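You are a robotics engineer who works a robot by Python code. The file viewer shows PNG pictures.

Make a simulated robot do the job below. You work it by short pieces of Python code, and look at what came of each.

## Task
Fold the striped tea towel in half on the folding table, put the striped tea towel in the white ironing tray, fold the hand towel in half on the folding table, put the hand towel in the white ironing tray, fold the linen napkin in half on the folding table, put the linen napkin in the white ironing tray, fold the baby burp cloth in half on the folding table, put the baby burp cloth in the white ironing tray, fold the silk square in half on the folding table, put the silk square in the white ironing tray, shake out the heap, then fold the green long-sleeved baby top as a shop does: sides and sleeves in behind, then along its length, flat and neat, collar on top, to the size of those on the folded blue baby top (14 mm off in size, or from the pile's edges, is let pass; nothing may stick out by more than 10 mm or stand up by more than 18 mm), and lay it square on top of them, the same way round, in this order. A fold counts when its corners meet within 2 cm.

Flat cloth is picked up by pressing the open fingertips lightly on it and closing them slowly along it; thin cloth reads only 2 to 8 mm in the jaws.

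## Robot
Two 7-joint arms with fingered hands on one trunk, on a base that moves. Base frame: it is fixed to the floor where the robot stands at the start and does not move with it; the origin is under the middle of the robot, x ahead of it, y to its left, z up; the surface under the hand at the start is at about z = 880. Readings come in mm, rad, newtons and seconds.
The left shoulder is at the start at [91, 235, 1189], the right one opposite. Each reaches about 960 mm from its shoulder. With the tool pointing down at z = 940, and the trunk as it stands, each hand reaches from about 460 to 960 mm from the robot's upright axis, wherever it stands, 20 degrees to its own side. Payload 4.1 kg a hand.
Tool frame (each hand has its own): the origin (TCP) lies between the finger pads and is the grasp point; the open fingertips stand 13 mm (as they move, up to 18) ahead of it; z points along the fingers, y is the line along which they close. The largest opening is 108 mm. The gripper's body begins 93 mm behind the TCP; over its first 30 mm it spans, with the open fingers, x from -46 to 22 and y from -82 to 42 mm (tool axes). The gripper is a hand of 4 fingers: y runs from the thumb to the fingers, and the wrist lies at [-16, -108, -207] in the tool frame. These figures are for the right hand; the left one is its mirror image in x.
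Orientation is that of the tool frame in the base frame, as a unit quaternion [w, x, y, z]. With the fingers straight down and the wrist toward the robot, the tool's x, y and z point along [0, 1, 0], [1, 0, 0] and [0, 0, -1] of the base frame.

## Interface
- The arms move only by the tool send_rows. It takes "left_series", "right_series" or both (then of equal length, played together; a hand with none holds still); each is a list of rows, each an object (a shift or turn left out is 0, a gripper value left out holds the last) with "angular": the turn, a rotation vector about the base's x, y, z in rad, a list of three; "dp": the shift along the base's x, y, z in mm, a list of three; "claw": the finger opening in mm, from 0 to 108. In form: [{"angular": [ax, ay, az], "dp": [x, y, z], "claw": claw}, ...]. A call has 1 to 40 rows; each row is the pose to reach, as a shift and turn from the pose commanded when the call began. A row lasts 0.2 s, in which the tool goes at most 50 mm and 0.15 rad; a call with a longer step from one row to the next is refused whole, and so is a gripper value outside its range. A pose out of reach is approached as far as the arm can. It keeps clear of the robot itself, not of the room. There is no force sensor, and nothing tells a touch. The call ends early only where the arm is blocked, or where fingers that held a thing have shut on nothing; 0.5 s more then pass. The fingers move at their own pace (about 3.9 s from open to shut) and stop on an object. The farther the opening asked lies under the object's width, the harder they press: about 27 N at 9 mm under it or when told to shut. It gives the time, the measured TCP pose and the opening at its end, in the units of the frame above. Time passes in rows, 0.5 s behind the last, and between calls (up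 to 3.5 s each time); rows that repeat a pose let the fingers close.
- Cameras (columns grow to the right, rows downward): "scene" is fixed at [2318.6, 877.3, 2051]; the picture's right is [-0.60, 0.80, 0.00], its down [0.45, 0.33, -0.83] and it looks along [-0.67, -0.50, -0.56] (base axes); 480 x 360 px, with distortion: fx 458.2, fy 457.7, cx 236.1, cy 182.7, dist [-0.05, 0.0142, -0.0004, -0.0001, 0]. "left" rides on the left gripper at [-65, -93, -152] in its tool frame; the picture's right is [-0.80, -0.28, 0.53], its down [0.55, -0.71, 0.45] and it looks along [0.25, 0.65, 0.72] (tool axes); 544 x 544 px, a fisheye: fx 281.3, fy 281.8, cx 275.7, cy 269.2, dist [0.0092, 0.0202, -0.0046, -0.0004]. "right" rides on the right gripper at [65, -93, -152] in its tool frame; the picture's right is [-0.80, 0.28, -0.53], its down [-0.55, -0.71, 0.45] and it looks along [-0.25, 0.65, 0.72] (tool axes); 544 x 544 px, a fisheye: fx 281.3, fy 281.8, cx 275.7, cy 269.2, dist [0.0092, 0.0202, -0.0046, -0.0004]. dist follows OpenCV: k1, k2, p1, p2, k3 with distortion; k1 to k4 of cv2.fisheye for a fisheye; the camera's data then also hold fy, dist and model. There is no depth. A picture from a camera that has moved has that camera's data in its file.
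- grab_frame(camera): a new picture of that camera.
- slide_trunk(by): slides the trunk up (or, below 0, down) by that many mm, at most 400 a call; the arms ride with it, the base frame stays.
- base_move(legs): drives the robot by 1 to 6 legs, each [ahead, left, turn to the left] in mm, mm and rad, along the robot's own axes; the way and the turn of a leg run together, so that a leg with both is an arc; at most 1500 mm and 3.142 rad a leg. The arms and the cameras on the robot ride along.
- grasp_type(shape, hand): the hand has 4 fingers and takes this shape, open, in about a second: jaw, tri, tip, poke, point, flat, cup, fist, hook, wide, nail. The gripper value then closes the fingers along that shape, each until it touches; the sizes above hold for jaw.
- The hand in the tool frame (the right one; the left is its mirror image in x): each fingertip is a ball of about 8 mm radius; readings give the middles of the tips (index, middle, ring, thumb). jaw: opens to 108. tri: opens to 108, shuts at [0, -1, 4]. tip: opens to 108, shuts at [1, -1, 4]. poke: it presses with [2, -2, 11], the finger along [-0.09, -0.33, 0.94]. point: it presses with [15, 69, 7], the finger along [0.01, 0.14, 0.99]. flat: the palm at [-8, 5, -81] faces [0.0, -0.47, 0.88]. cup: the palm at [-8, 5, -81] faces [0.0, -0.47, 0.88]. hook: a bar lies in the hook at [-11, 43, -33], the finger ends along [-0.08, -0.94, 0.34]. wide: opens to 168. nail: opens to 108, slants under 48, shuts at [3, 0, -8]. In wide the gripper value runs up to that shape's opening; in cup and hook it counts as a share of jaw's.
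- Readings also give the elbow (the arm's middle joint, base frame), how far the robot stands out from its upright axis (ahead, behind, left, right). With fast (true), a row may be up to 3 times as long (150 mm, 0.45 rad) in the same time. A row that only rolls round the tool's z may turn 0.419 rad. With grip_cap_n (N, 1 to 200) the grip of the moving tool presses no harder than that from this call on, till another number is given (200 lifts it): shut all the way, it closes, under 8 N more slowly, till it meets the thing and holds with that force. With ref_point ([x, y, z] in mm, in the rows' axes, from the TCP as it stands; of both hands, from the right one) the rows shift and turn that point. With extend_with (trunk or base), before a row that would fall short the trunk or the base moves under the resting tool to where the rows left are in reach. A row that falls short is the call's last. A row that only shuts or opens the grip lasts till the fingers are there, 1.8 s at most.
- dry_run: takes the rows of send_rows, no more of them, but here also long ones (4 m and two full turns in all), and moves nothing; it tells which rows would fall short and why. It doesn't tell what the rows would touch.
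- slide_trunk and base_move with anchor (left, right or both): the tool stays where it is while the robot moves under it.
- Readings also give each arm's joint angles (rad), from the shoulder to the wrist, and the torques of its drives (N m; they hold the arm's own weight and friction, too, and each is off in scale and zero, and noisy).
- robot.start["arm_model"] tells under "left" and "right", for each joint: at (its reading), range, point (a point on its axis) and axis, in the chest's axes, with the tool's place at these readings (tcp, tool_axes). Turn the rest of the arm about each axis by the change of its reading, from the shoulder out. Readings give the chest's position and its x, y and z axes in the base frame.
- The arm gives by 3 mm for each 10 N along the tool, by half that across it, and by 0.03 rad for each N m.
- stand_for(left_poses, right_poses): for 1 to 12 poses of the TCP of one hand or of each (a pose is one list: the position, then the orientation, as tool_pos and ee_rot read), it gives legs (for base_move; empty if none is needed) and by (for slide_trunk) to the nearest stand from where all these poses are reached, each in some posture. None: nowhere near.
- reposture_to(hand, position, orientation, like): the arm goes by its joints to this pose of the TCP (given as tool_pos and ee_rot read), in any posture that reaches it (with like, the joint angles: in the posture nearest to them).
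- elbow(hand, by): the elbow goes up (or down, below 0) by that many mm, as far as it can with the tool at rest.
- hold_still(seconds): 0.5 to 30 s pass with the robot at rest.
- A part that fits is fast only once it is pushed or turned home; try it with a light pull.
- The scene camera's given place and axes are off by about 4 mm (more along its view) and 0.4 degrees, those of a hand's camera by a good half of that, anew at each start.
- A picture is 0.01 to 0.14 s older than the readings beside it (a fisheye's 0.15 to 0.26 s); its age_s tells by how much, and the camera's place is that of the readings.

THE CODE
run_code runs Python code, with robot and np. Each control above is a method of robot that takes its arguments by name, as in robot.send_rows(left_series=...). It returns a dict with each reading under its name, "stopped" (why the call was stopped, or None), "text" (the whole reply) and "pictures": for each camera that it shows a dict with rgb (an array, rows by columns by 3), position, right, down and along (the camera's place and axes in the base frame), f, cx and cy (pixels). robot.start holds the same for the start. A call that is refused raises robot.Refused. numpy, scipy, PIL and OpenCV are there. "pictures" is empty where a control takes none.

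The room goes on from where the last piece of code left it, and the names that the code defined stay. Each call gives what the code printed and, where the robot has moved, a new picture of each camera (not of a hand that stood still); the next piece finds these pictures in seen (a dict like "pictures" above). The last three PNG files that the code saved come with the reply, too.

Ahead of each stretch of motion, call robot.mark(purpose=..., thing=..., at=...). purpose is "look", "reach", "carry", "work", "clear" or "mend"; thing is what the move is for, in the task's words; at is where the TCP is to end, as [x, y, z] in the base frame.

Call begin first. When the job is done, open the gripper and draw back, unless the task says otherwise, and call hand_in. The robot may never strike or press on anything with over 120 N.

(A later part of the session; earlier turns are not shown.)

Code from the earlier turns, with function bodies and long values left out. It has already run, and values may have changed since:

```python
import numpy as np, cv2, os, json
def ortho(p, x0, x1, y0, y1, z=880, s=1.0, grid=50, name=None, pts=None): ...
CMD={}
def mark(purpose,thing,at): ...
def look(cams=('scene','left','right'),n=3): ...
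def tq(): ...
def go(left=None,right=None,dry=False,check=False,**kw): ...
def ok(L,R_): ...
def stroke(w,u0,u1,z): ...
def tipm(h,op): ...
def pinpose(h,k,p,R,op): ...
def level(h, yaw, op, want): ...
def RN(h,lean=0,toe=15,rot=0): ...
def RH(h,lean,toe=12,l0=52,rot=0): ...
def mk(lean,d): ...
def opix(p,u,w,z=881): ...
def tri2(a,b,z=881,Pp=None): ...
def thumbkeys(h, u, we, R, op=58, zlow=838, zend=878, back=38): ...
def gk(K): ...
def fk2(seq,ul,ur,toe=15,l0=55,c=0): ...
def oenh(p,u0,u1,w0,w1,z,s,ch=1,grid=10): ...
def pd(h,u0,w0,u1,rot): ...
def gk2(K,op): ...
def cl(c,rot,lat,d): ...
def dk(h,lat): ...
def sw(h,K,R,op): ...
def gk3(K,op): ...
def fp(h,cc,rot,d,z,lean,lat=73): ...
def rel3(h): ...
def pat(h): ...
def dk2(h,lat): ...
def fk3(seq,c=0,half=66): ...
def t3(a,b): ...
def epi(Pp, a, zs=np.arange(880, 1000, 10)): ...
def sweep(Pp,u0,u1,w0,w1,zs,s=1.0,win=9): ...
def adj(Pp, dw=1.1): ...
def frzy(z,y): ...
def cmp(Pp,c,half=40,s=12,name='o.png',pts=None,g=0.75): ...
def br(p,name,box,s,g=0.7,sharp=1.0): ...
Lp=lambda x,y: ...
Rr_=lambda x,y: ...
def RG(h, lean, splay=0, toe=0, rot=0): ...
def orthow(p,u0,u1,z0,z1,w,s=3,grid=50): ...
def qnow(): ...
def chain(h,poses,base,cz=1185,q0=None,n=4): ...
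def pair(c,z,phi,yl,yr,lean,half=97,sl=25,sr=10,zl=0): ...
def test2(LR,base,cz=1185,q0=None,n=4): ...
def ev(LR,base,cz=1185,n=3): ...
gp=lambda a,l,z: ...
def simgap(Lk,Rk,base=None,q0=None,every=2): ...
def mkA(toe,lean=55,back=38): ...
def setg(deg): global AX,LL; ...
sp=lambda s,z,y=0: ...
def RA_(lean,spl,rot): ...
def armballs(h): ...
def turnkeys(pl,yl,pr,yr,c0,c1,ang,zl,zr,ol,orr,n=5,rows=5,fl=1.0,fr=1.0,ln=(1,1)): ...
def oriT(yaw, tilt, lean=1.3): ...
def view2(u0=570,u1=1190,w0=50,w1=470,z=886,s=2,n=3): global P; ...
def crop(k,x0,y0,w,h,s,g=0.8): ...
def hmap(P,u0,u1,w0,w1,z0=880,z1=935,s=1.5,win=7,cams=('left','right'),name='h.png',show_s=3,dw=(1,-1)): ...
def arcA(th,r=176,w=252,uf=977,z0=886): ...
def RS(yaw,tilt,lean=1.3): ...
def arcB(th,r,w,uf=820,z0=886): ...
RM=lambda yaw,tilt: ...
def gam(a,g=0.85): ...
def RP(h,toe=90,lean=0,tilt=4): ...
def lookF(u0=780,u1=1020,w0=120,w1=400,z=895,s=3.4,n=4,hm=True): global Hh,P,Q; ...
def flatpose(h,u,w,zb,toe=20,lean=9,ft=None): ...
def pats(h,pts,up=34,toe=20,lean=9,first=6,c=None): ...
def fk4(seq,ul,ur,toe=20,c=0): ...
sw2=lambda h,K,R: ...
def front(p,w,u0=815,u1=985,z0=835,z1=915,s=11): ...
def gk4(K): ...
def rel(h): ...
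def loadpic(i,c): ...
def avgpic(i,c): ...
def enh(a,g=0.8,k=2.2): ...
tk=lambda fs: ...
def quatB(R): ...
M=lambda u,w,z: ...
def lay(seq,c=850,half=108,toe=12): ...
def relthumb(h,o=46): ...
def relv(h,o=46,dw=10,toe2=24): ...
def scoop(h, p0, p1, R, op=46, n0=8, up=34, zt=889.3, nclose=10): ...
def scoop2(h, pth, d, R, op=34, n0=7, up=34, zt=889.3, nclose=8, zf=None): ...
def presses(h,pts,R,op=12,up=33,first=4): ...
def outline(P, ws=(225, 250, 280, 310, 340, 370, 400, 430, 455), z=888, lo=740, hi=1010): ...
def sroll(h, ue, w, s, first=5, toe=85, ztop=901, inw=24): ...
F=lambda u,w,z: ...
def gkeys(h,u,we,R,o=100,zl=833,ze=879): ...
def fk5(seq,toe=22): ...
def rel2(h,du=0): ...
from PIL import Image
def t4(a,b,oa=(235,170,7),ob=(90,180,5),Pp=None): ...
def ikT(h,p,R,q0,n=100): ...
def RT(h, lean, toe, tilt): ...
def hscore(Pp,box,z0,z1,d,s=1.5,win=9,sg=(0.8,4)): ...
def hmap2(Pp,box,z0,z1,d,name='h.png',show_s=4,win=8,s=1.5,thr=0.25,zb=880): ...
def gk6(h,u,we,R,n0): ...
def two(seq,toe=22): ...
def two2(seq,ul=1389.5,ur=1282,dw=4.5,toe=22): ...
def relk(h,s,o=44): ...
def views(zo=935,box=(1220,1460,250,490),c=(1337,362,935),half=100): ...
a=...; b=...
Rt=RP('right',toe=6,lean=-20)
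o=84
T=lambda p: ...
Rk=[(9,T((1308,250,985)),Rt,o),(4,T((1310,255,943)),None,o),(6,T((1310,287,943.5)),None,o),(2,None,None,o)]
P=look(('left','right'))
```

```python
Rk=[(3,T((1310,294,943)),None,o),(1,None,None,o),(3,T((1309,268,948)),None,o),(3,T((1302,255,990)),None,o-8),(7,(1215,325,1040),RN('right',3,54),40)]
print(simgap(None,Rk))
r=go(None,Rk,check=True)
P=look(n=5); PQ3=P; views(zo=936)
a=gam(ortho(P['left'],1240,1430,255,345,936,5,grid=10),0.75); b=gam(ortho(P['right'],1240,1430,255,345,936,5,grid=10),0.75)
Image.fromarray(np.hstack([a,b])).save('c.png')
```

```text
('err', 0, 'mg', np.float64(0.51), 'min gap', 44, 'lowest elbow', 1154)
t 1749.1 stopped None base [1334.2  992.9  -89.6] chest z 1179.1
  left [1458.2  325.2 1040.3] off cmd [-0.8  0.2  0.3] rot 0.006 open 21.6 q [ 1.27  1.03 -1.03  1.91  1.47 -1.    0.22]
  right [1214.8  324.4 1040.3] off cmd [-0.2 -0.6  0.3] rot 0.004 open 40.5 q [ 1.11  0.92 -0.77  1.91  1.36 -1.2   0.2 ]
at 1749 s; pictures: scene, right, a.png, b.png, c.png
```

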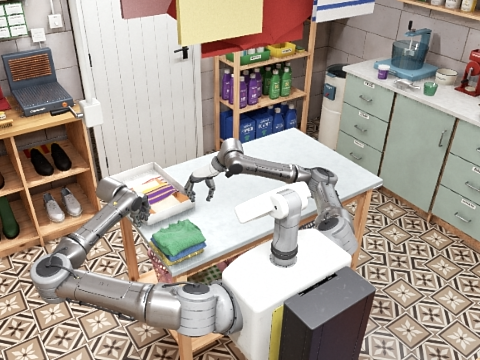

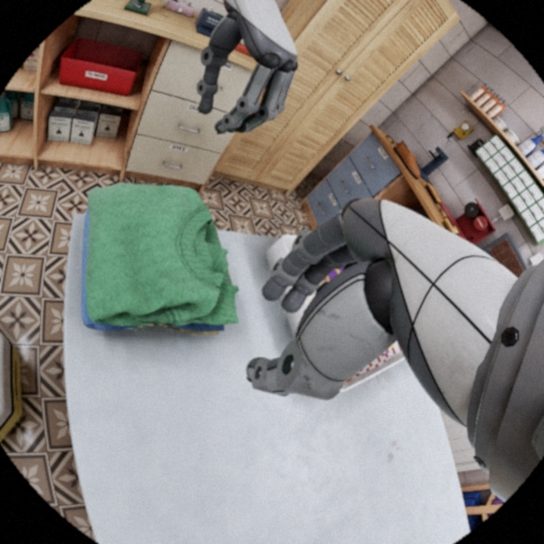

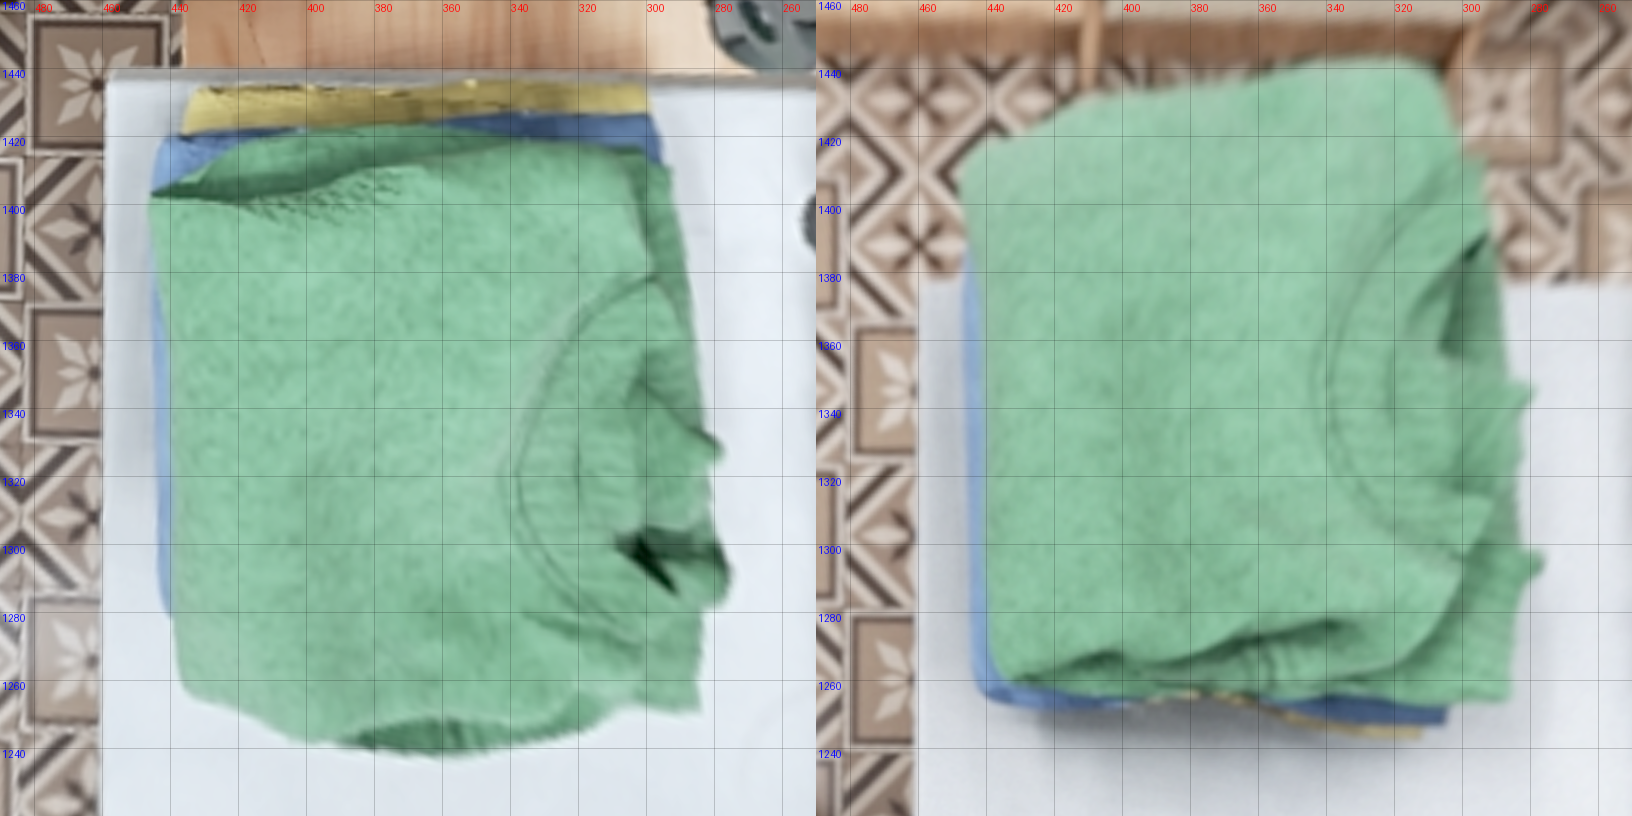

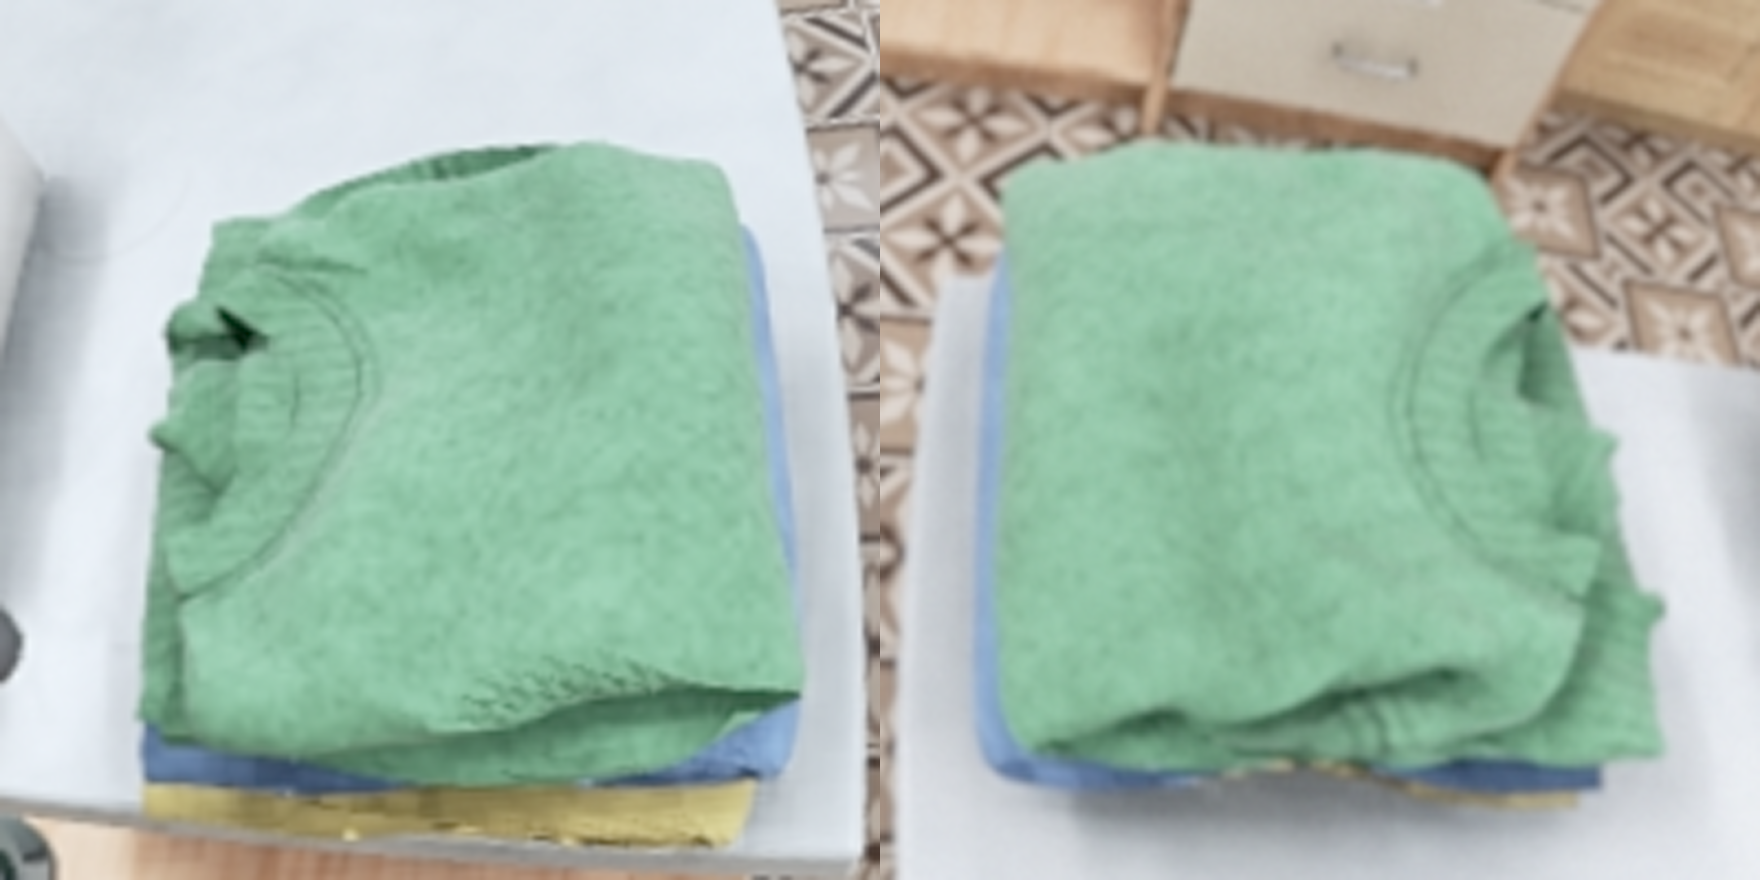

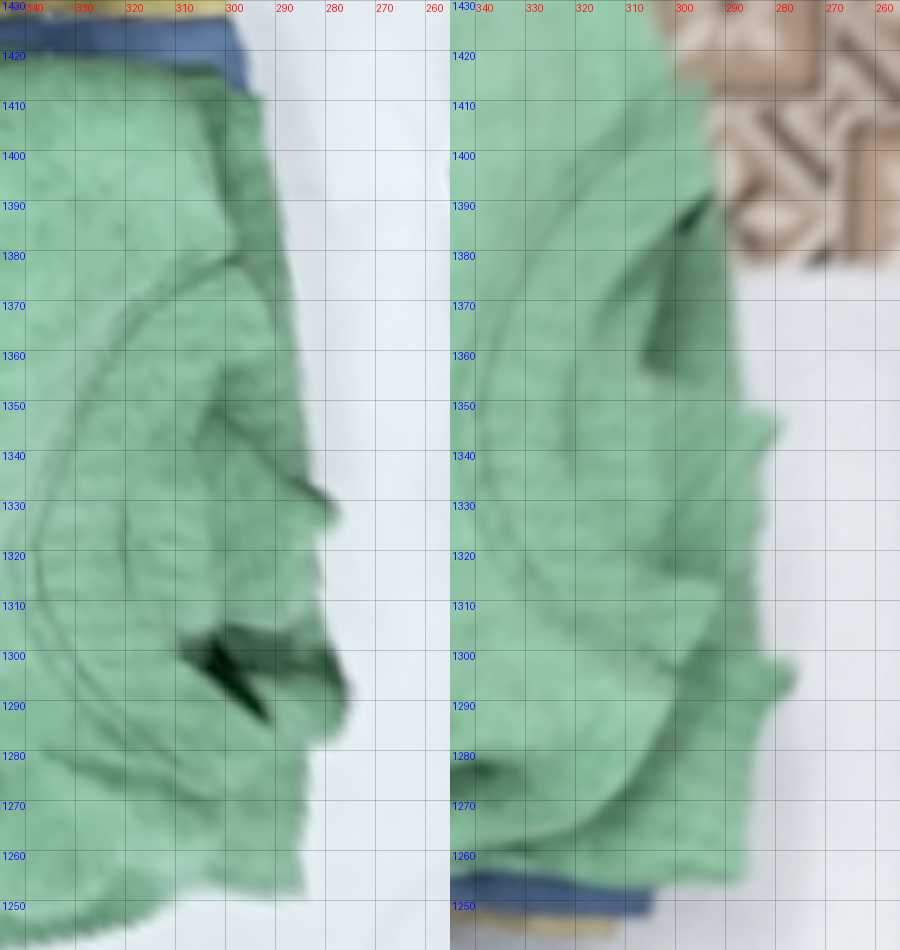

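```python
o=96; RLs=RP('left',toe=88); RRs=RP('right',toe=88)
TL=lambda p: pinpose('left',1,p,RLs,o); TR=lambda p: pinpose('right',1,p,RRs,o)
Lk=[(12,TL((1446,378,975)),RLs,o),(3,TL((1442,381,939)),None,o),(5,TL((1413,381,938.5)),None,o),(1,None,None,o),(3,TL((1440,378,941)),None,o),(3,TL((1440,332,946)),None,o),(4,TL((1416,332,946)),None,o),(1,None,None,o),(3,TL((1444,332,948)),None,o),(6,(1462,325,1040),RN('left',3,54),60)]
Rk=[(12,TR((1228,368,978)),RRs,o),(3,TR((1233,370,945)),None,o),(5,TR((1261,370,944)),None,o),(1,None,None,o),(3,TR((1235,366,943)),None,o),(3,TR((1235,312,939)),None,o),(4,TR((1257,312,939)),None,o),(1,None,None,o),(3,TR((1231,312,942)),None,o),(6,(1212,325,1040),RN('right',3,54),60)]
print(np.round(Lk[2][1]+tipm('left',o)@RLs.T,1).tolist(),np.round(Rk[2][1]+tipm('right',o)@RRs.T,1).tolist())
print(simgap(Lk,Rk),ok(Lk,Rk))
```

```text
[[1413.2, 400.0, 939.8], [1413.0, 381.0, 938.5], [1413.6, 362.8, 941.2], [1524.0, 388.6, 940.7]] [[1260.8, 389.0, 945.3], [1261.0, 370.0, 944.0], [1260.4, 351.8, 946.7], [1150.0, 377.6, 946.2]]
('err', 0, 'mg', np.float64(0.6), 'min gap', 155, 'lowest elbow', 1102) OK
at 1749 s; pictures: scene
```

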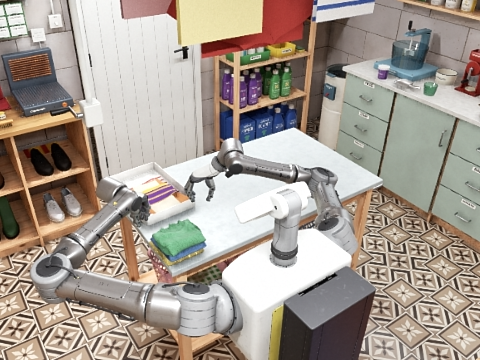

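```python
mark('work','green long-sleeved baby top',Lk[2][1])
r=go(Lk[:5],Rk[:5],check=True)
P=look(('left','right')); views(zo=936)
print(np.round(P['left']['position']),np.round(P['right']['position']))
```

```text
t 1754.2 stopped None base [1334.1  992.8  -89.6] chest z 1179.4
  left [1495.4  389.6  946.1] off cmd [-0.2  0.   0.4] rot 0.006 open 99.0 q [ 1.13  1.03 -0.98  1.83  1.88 -1.14 -0.59]
  right [1179.6  377.7  947.4] off cmd [ 0.2  0.1 -0.3] rot 0.005 open 96.1 q [ 1.    0.92 -0.75  1.78  1.76 -1.33 -0.56]
[1586.  448. 1102.] [1089.  435. 1104.]
at 1754 s; pictures: scene, right, left, a.png, b.png
```

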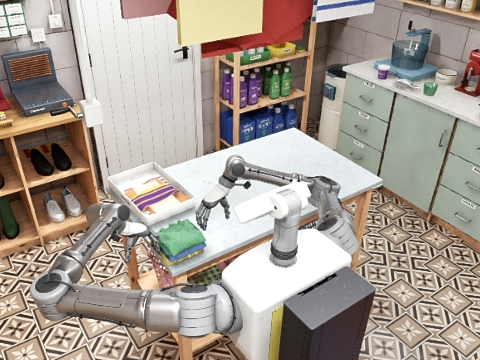

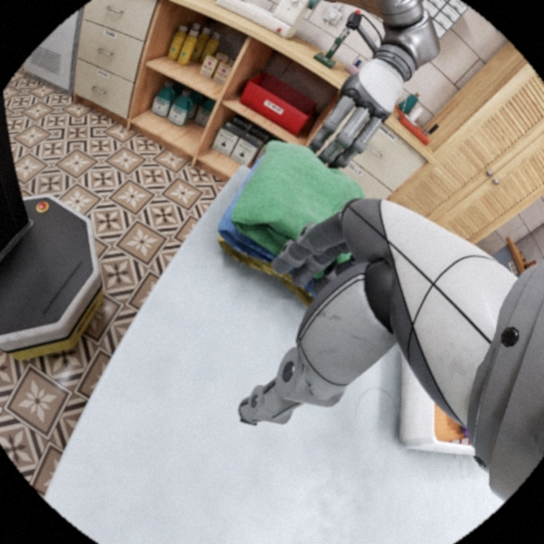

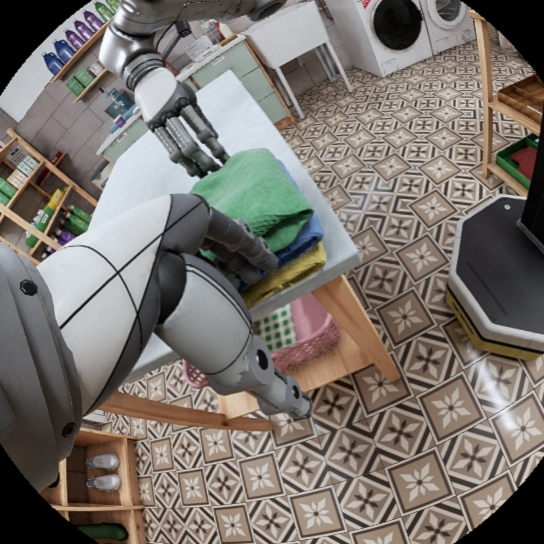

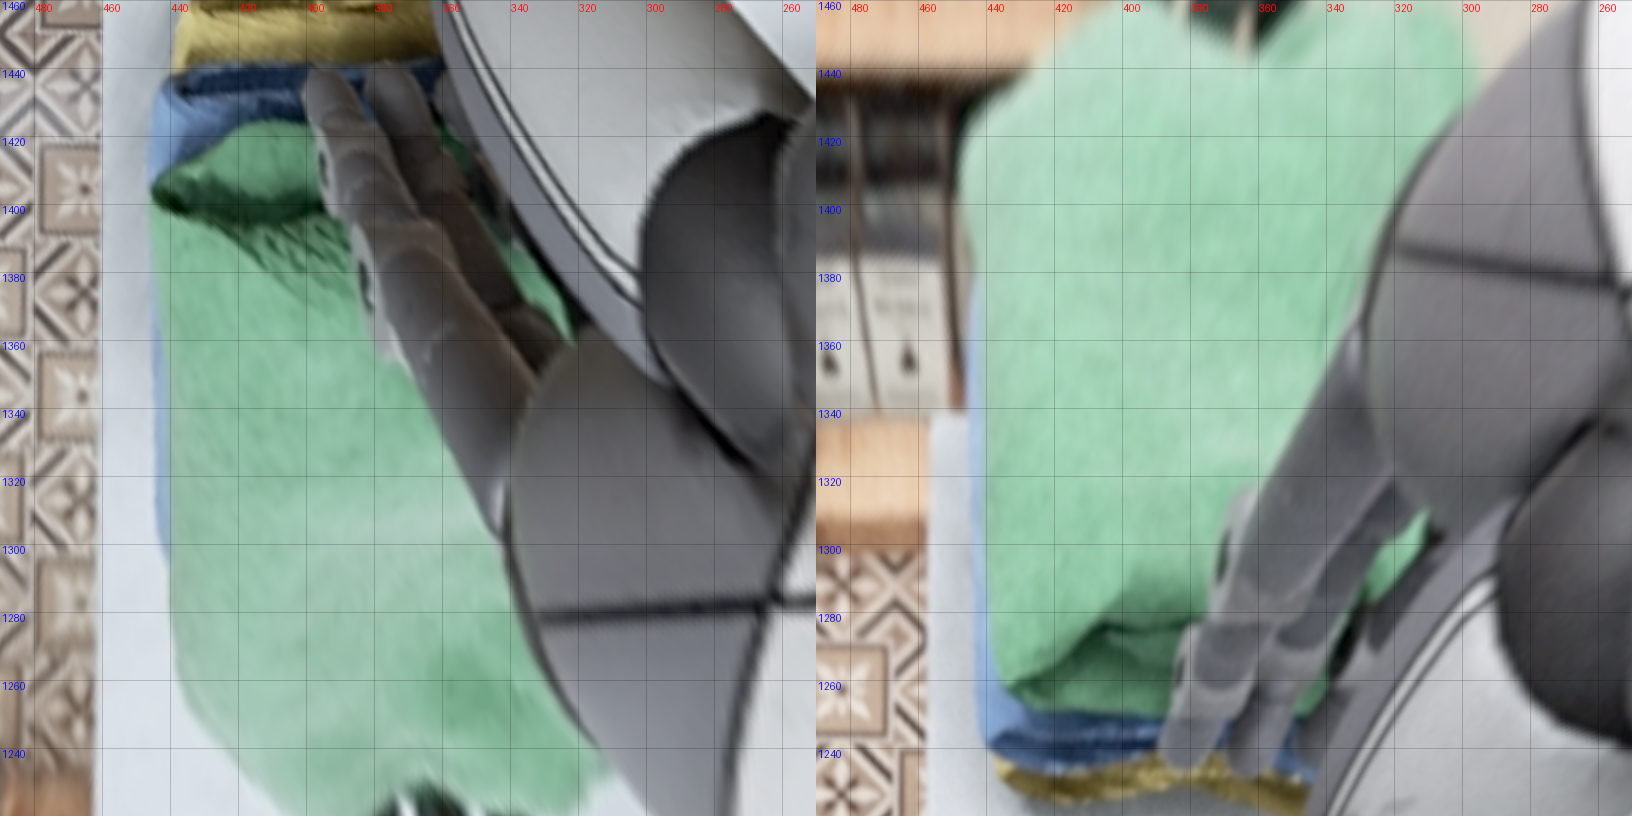

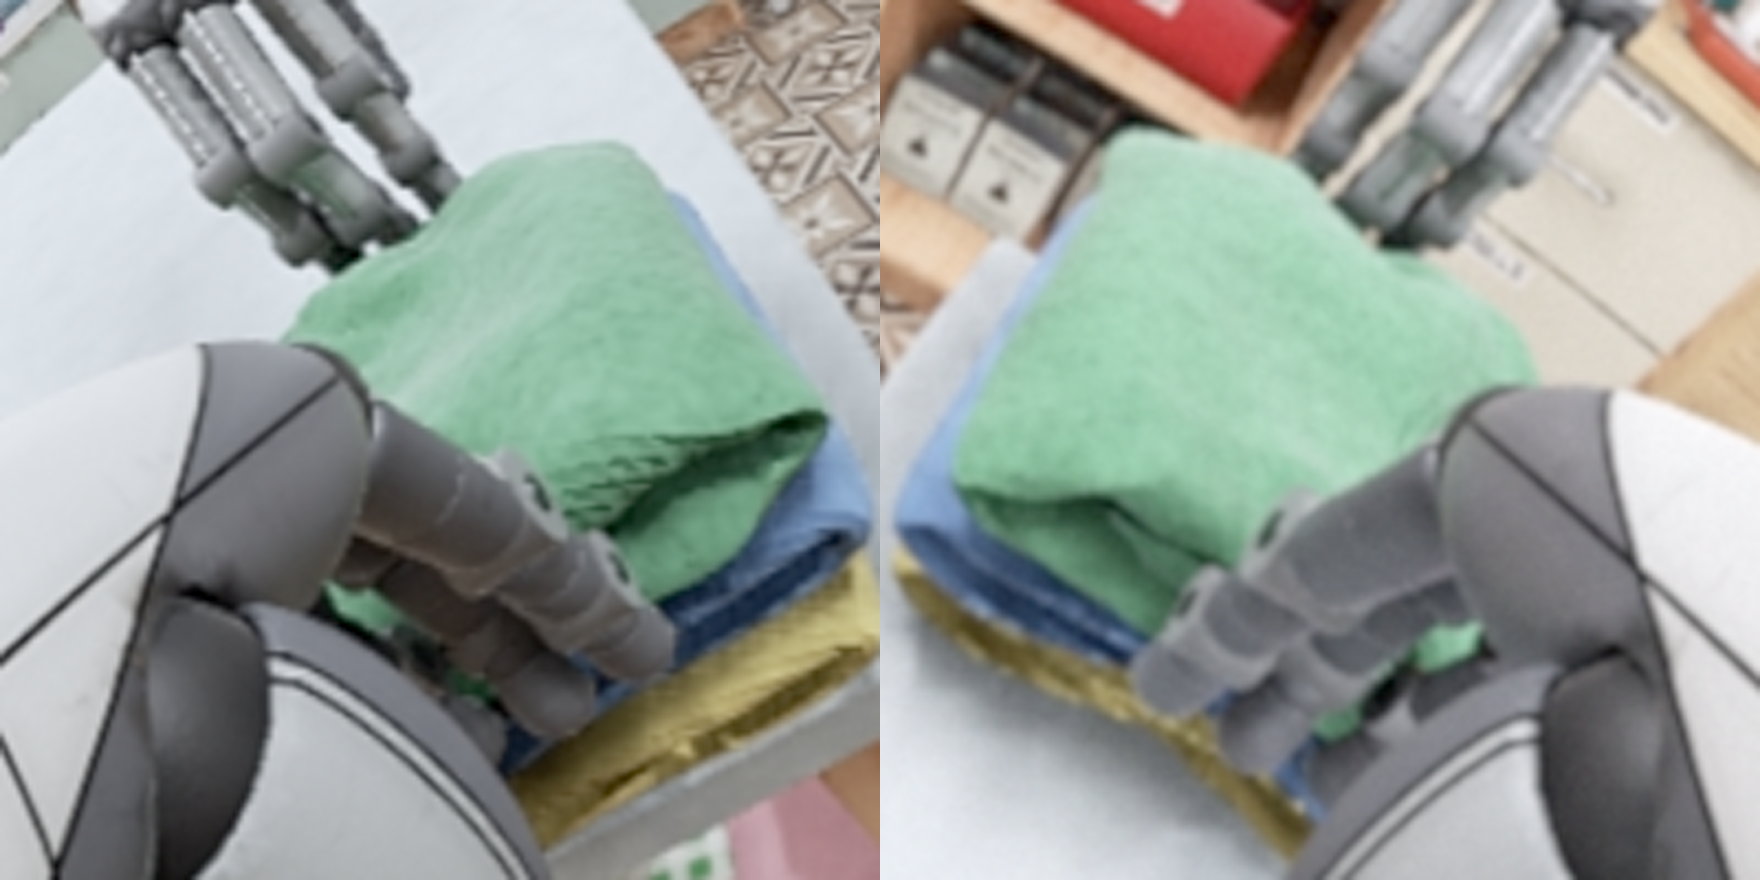

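```python
Lk=[(3,CMD['left'][0]+[8,-5,40],None,90),(7,(1459,325,1040),RN('left',3,54),44)]
Rk=[(3,CMD['right'][0]+[-8,-5,40],None,90),(7,(1215,325,1040),RN('right',3,54),44)]
mark('clear','green long-sleeved baby top',(1459,325,1040))
r=go(Lk,Rk,check=True)
P=look(n=5); PQ4=P; views(zo=936)
best=max((-3,-2,-1,0,1,2,3),key=lambda d: hscore(P,(1290,1390,370,425),935,980,d)[1].max(0).mean()); print(best)
Hh,Qq=hmap2(P,(1240,1440,265,470),920,985,best,zb=926)
```

```text
t 1756.7 stopped None base [1334.2  992.9  -89.6] chest z 1179.4
  left [1459.1  325.1 1040.7] off cmd [0.1 0.1 0.7] rot 0.007 open 46.6 q [ 1.29  1.04 -1.05  1.91  1.47 -0.99  0.22]
  right [1214.9  325.  1040.5] off cmd [-0.1 -0.   0.5] rot 0.002 open 45.8 q [ 1.12  0.93 -0.78  1.91  1.36 -1.19  0.2 ]
2
at 1757 s; pictures: scene, right, left, a.png, b.png, h.png
```

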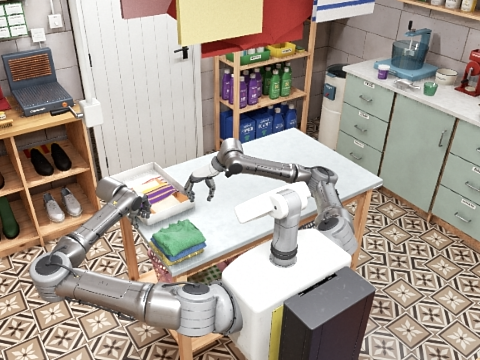

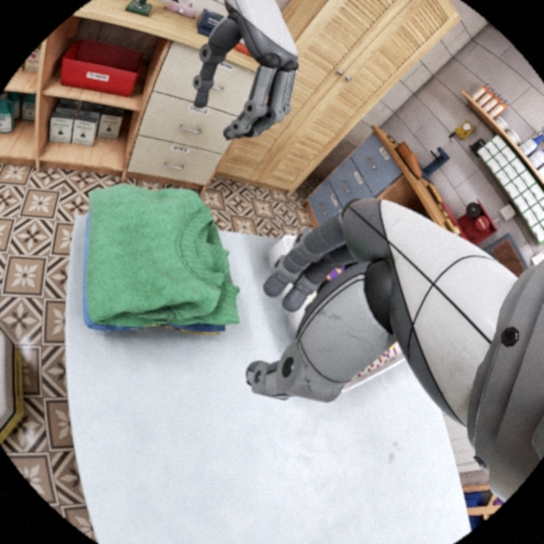

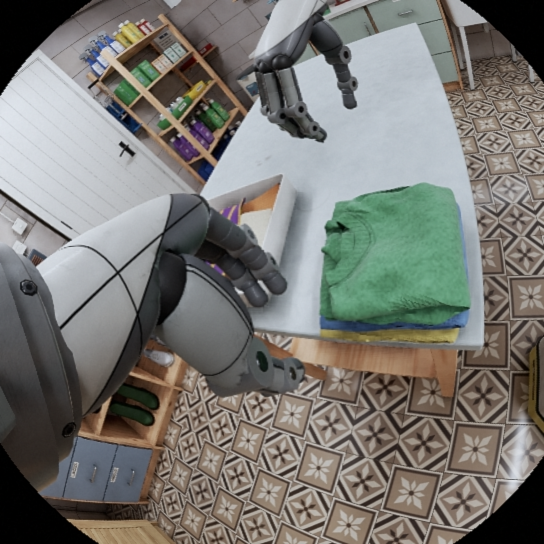

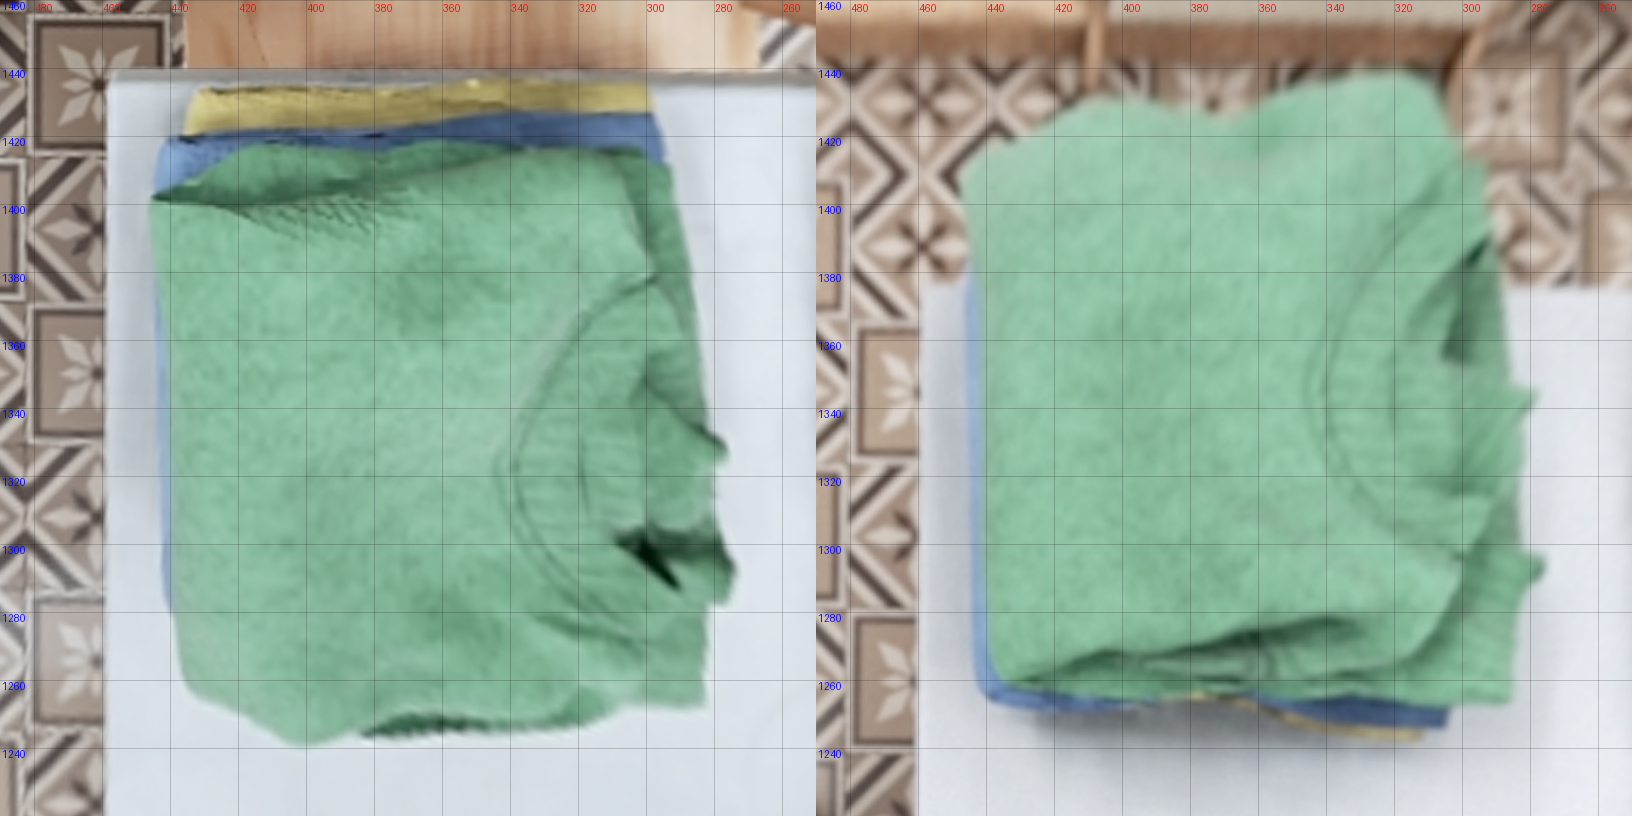

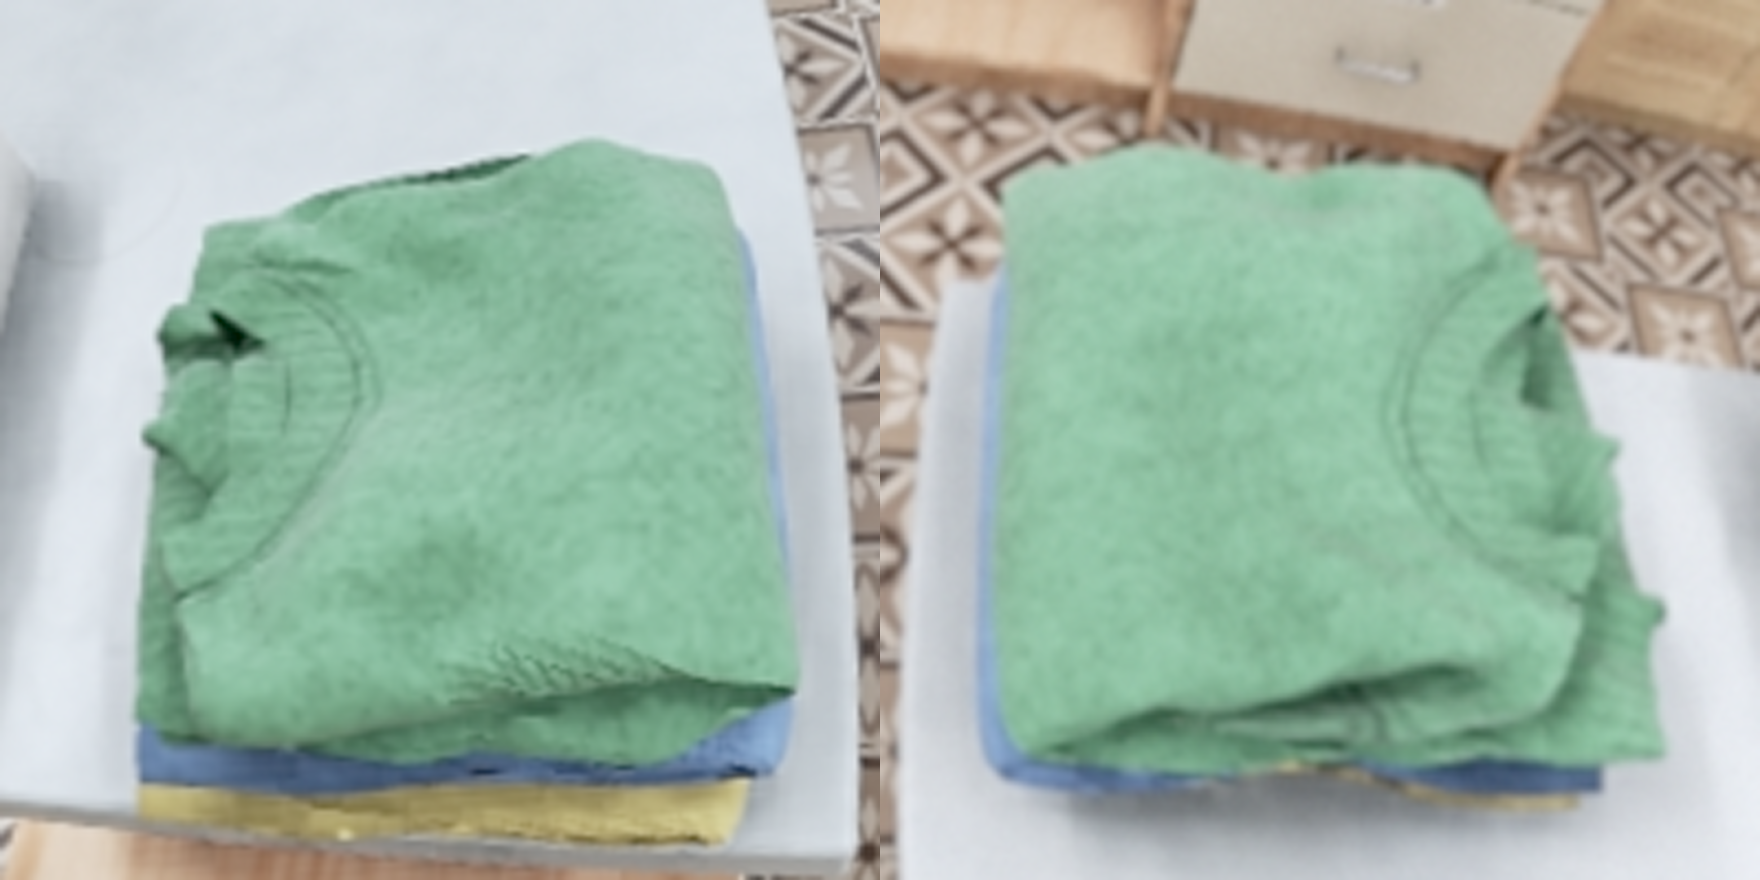

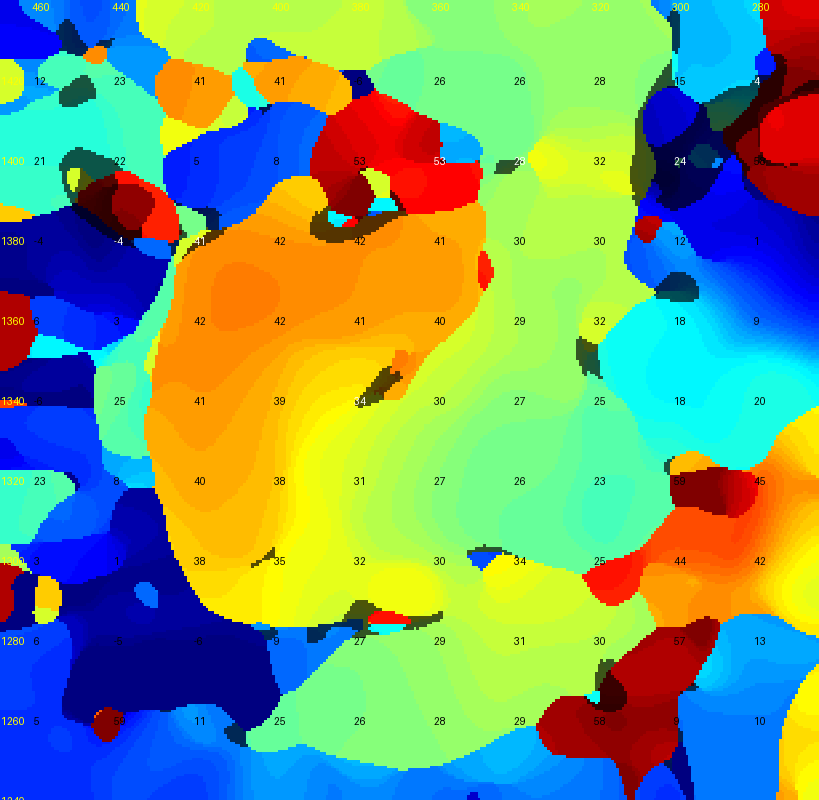

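```python
RLp=RP('left',toe=22)
Lk=presses('left',[(1362,380,948,0,0),(1357,417,947,0,0),(1314,417,946.5,0,0)],RLp,op=20,up=38,first=7)
Lk+=[(7,(1459,325,1040),RN('left',3,54),30)]
print(simgap(Lk,None))
mark('work','green long-sleeved baby top',(1314,417,946.5))
r=go(Lk,None,check=True)
P=look(n=5); PQ5=P; views(zo=936)
best=max((-3,-2,-1,0,1,2,3),key=lambda d: hscore(P,(1290,1390,370,425),935,980,d)[1].max(0).mean()); print(best)
Hh,Qq=hmap2(P,(1240,1440,265,470),920,985,best,zb=926)
```

```text
('err', 0, 'mg', np.float64(0.29), 'min gap', 67, 'lowest elbow', 1127)
t 1764.4 stopped None base [1334.1  992.8  -89.6] chest z 1179.7
  left [1458.8  324.6 1040.5] off cmd [-0.2 -0.4  0.5] rot 0.007 open 28.8 q [ 1.3   1.05 -1.07  1.92  1.47 -0.97  0.22]
  right [1215.3  325.  1039.9] off cmd [ 0.3  0.  -0.1] rot 0.002 open 44.3 q [ 1.11  0.93 -0.78  1.91  1.36 -1.19  0.2 ]
1
at 1764 s; pictures: scene, left, a.png, b.png, h.png
```

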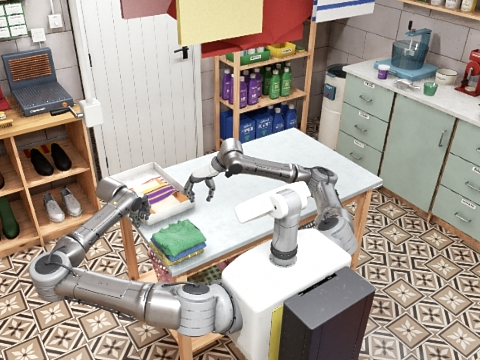

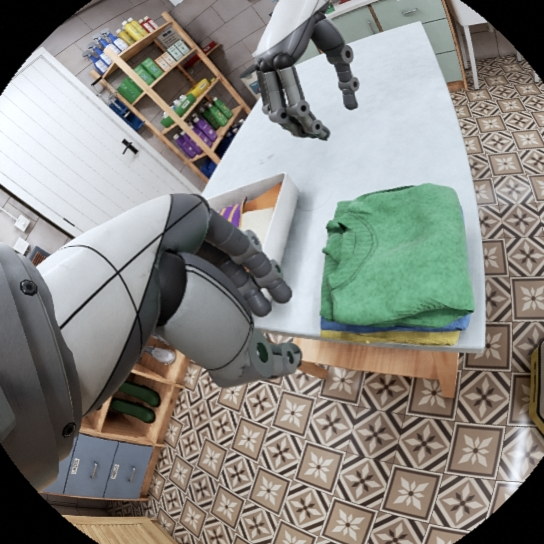

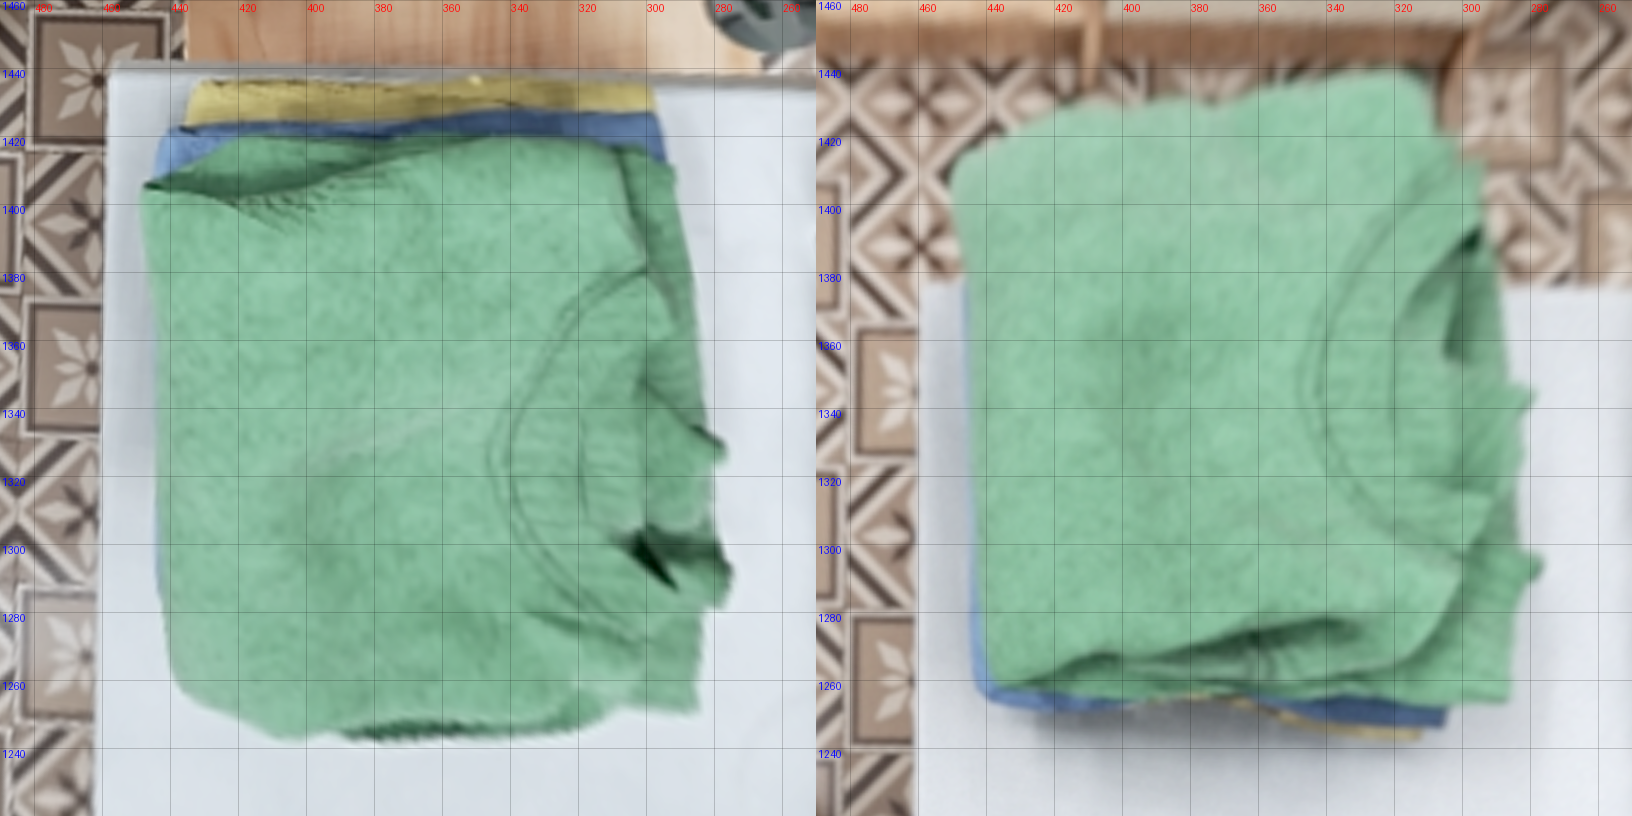

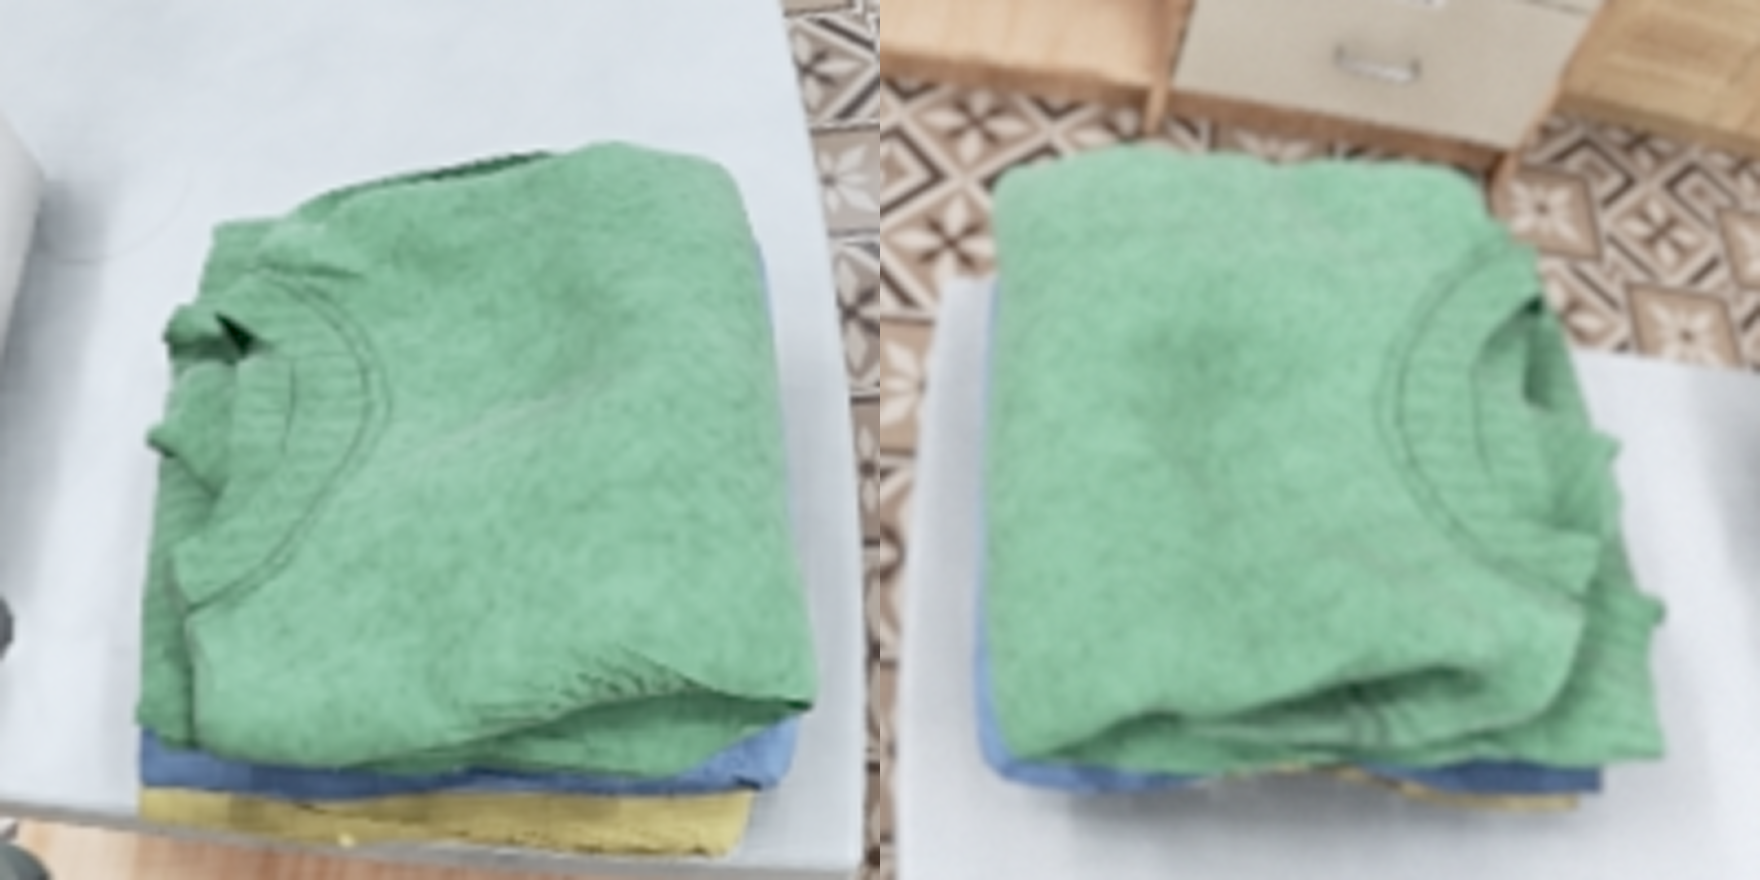

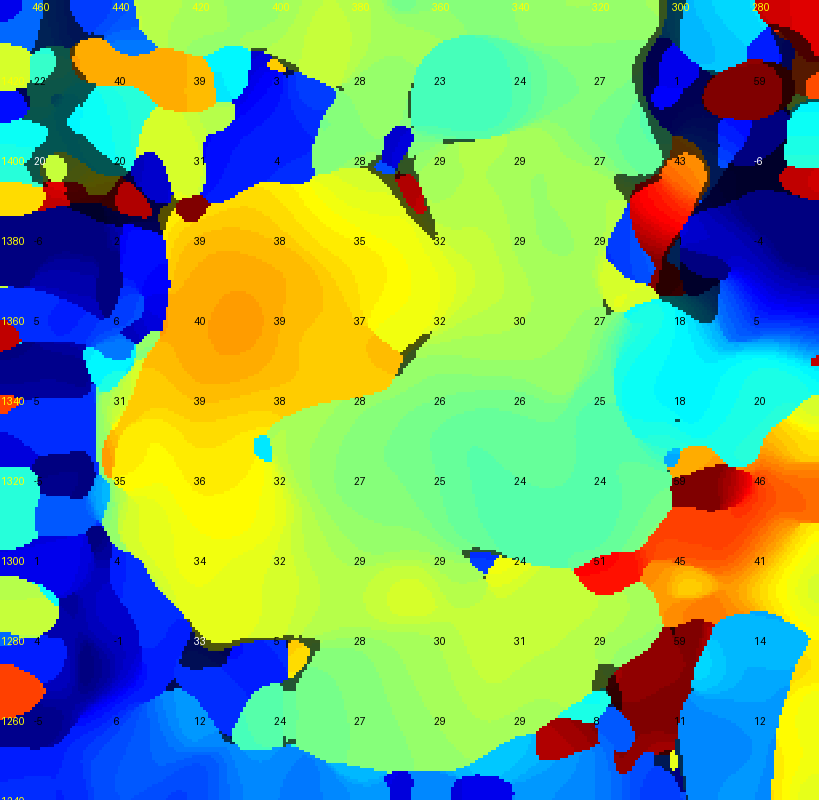

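```python
RLp=RP('left',toe=24)
Lk=[(7,(1378,421,988),RLp,20),(4,(1376,420,946.5),None,20),(4,(1374,410,945.5),None,20),(1,None,None,20),(3,(1377,409,990),None,20),(7,(1465,330,1040),RN('left',3,54),30)]
o=84; Rt=RP('right',toe=6,lean=-20); T=lambda p: pinpose('right',1,p,Rt,o)
Rk=[(17,None,None,70),(10,T((1297,248,982)),Rt,o),(4,T((1300,256,936.5)),None,o),(6,T((1300,290,936.5)),None,o),(2,None,None,o),(3,T((1300,266,939)),None,o),(3,T((1294,255,988)),None,o-8),(7,(1215,325,1040),RN('right',3,54),44)]
print(np.round(Rk[3][1]+tipm('right',o)@Rt.T,1).tolist(),simgap(Lk,Rk))
mark('work','green long-sleeved baby top',Rk[3][1])
r=go(Lk,Rk,check=True)
P=look(n=5); PQ6=P; views(zo=936)
best=max((-3,-2,-1,0,1,2,3),key=lambda d: hscore(P,(1290,1390,370,425),935,980,d)[1].max(0).mean()); print(best)
Hh,Qq=hmap2(P,(1240,1440,265,470),920,985,best,zb=926)
```

```text
[[1318.8, 292.3, 938.0], [1300.0, 290.0, 936.5], [1282.0, 287.2, 939.1], [1294.9, 382.7, 972.5]] ('err', 0, 'mg', np.float64(0.25), 'min gap', 47, 'lowest elbow', 1129)
t 1775.9 stopped None base [1334.2  992.9  -89.6] chest z 1177.4
  left [1464.5  330.2 1040.2] off cmd [-0.5  0.2  0.2] rot 0.004 open 29.8 q [ 1.31  1.07 -1.08  1.93  1.48 -0.96  0.23]
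  right [1214.3  324.6 1040.3] off cmd [-0.7 -0.4  0.3] rot 0.009 open 46.0 q [ 1.12  0.94 -0.79  1.92  1.37 -1.18  0.2 ]
1
at 1776 s; pictures: scene, left, a.png, b.png, h.png
```

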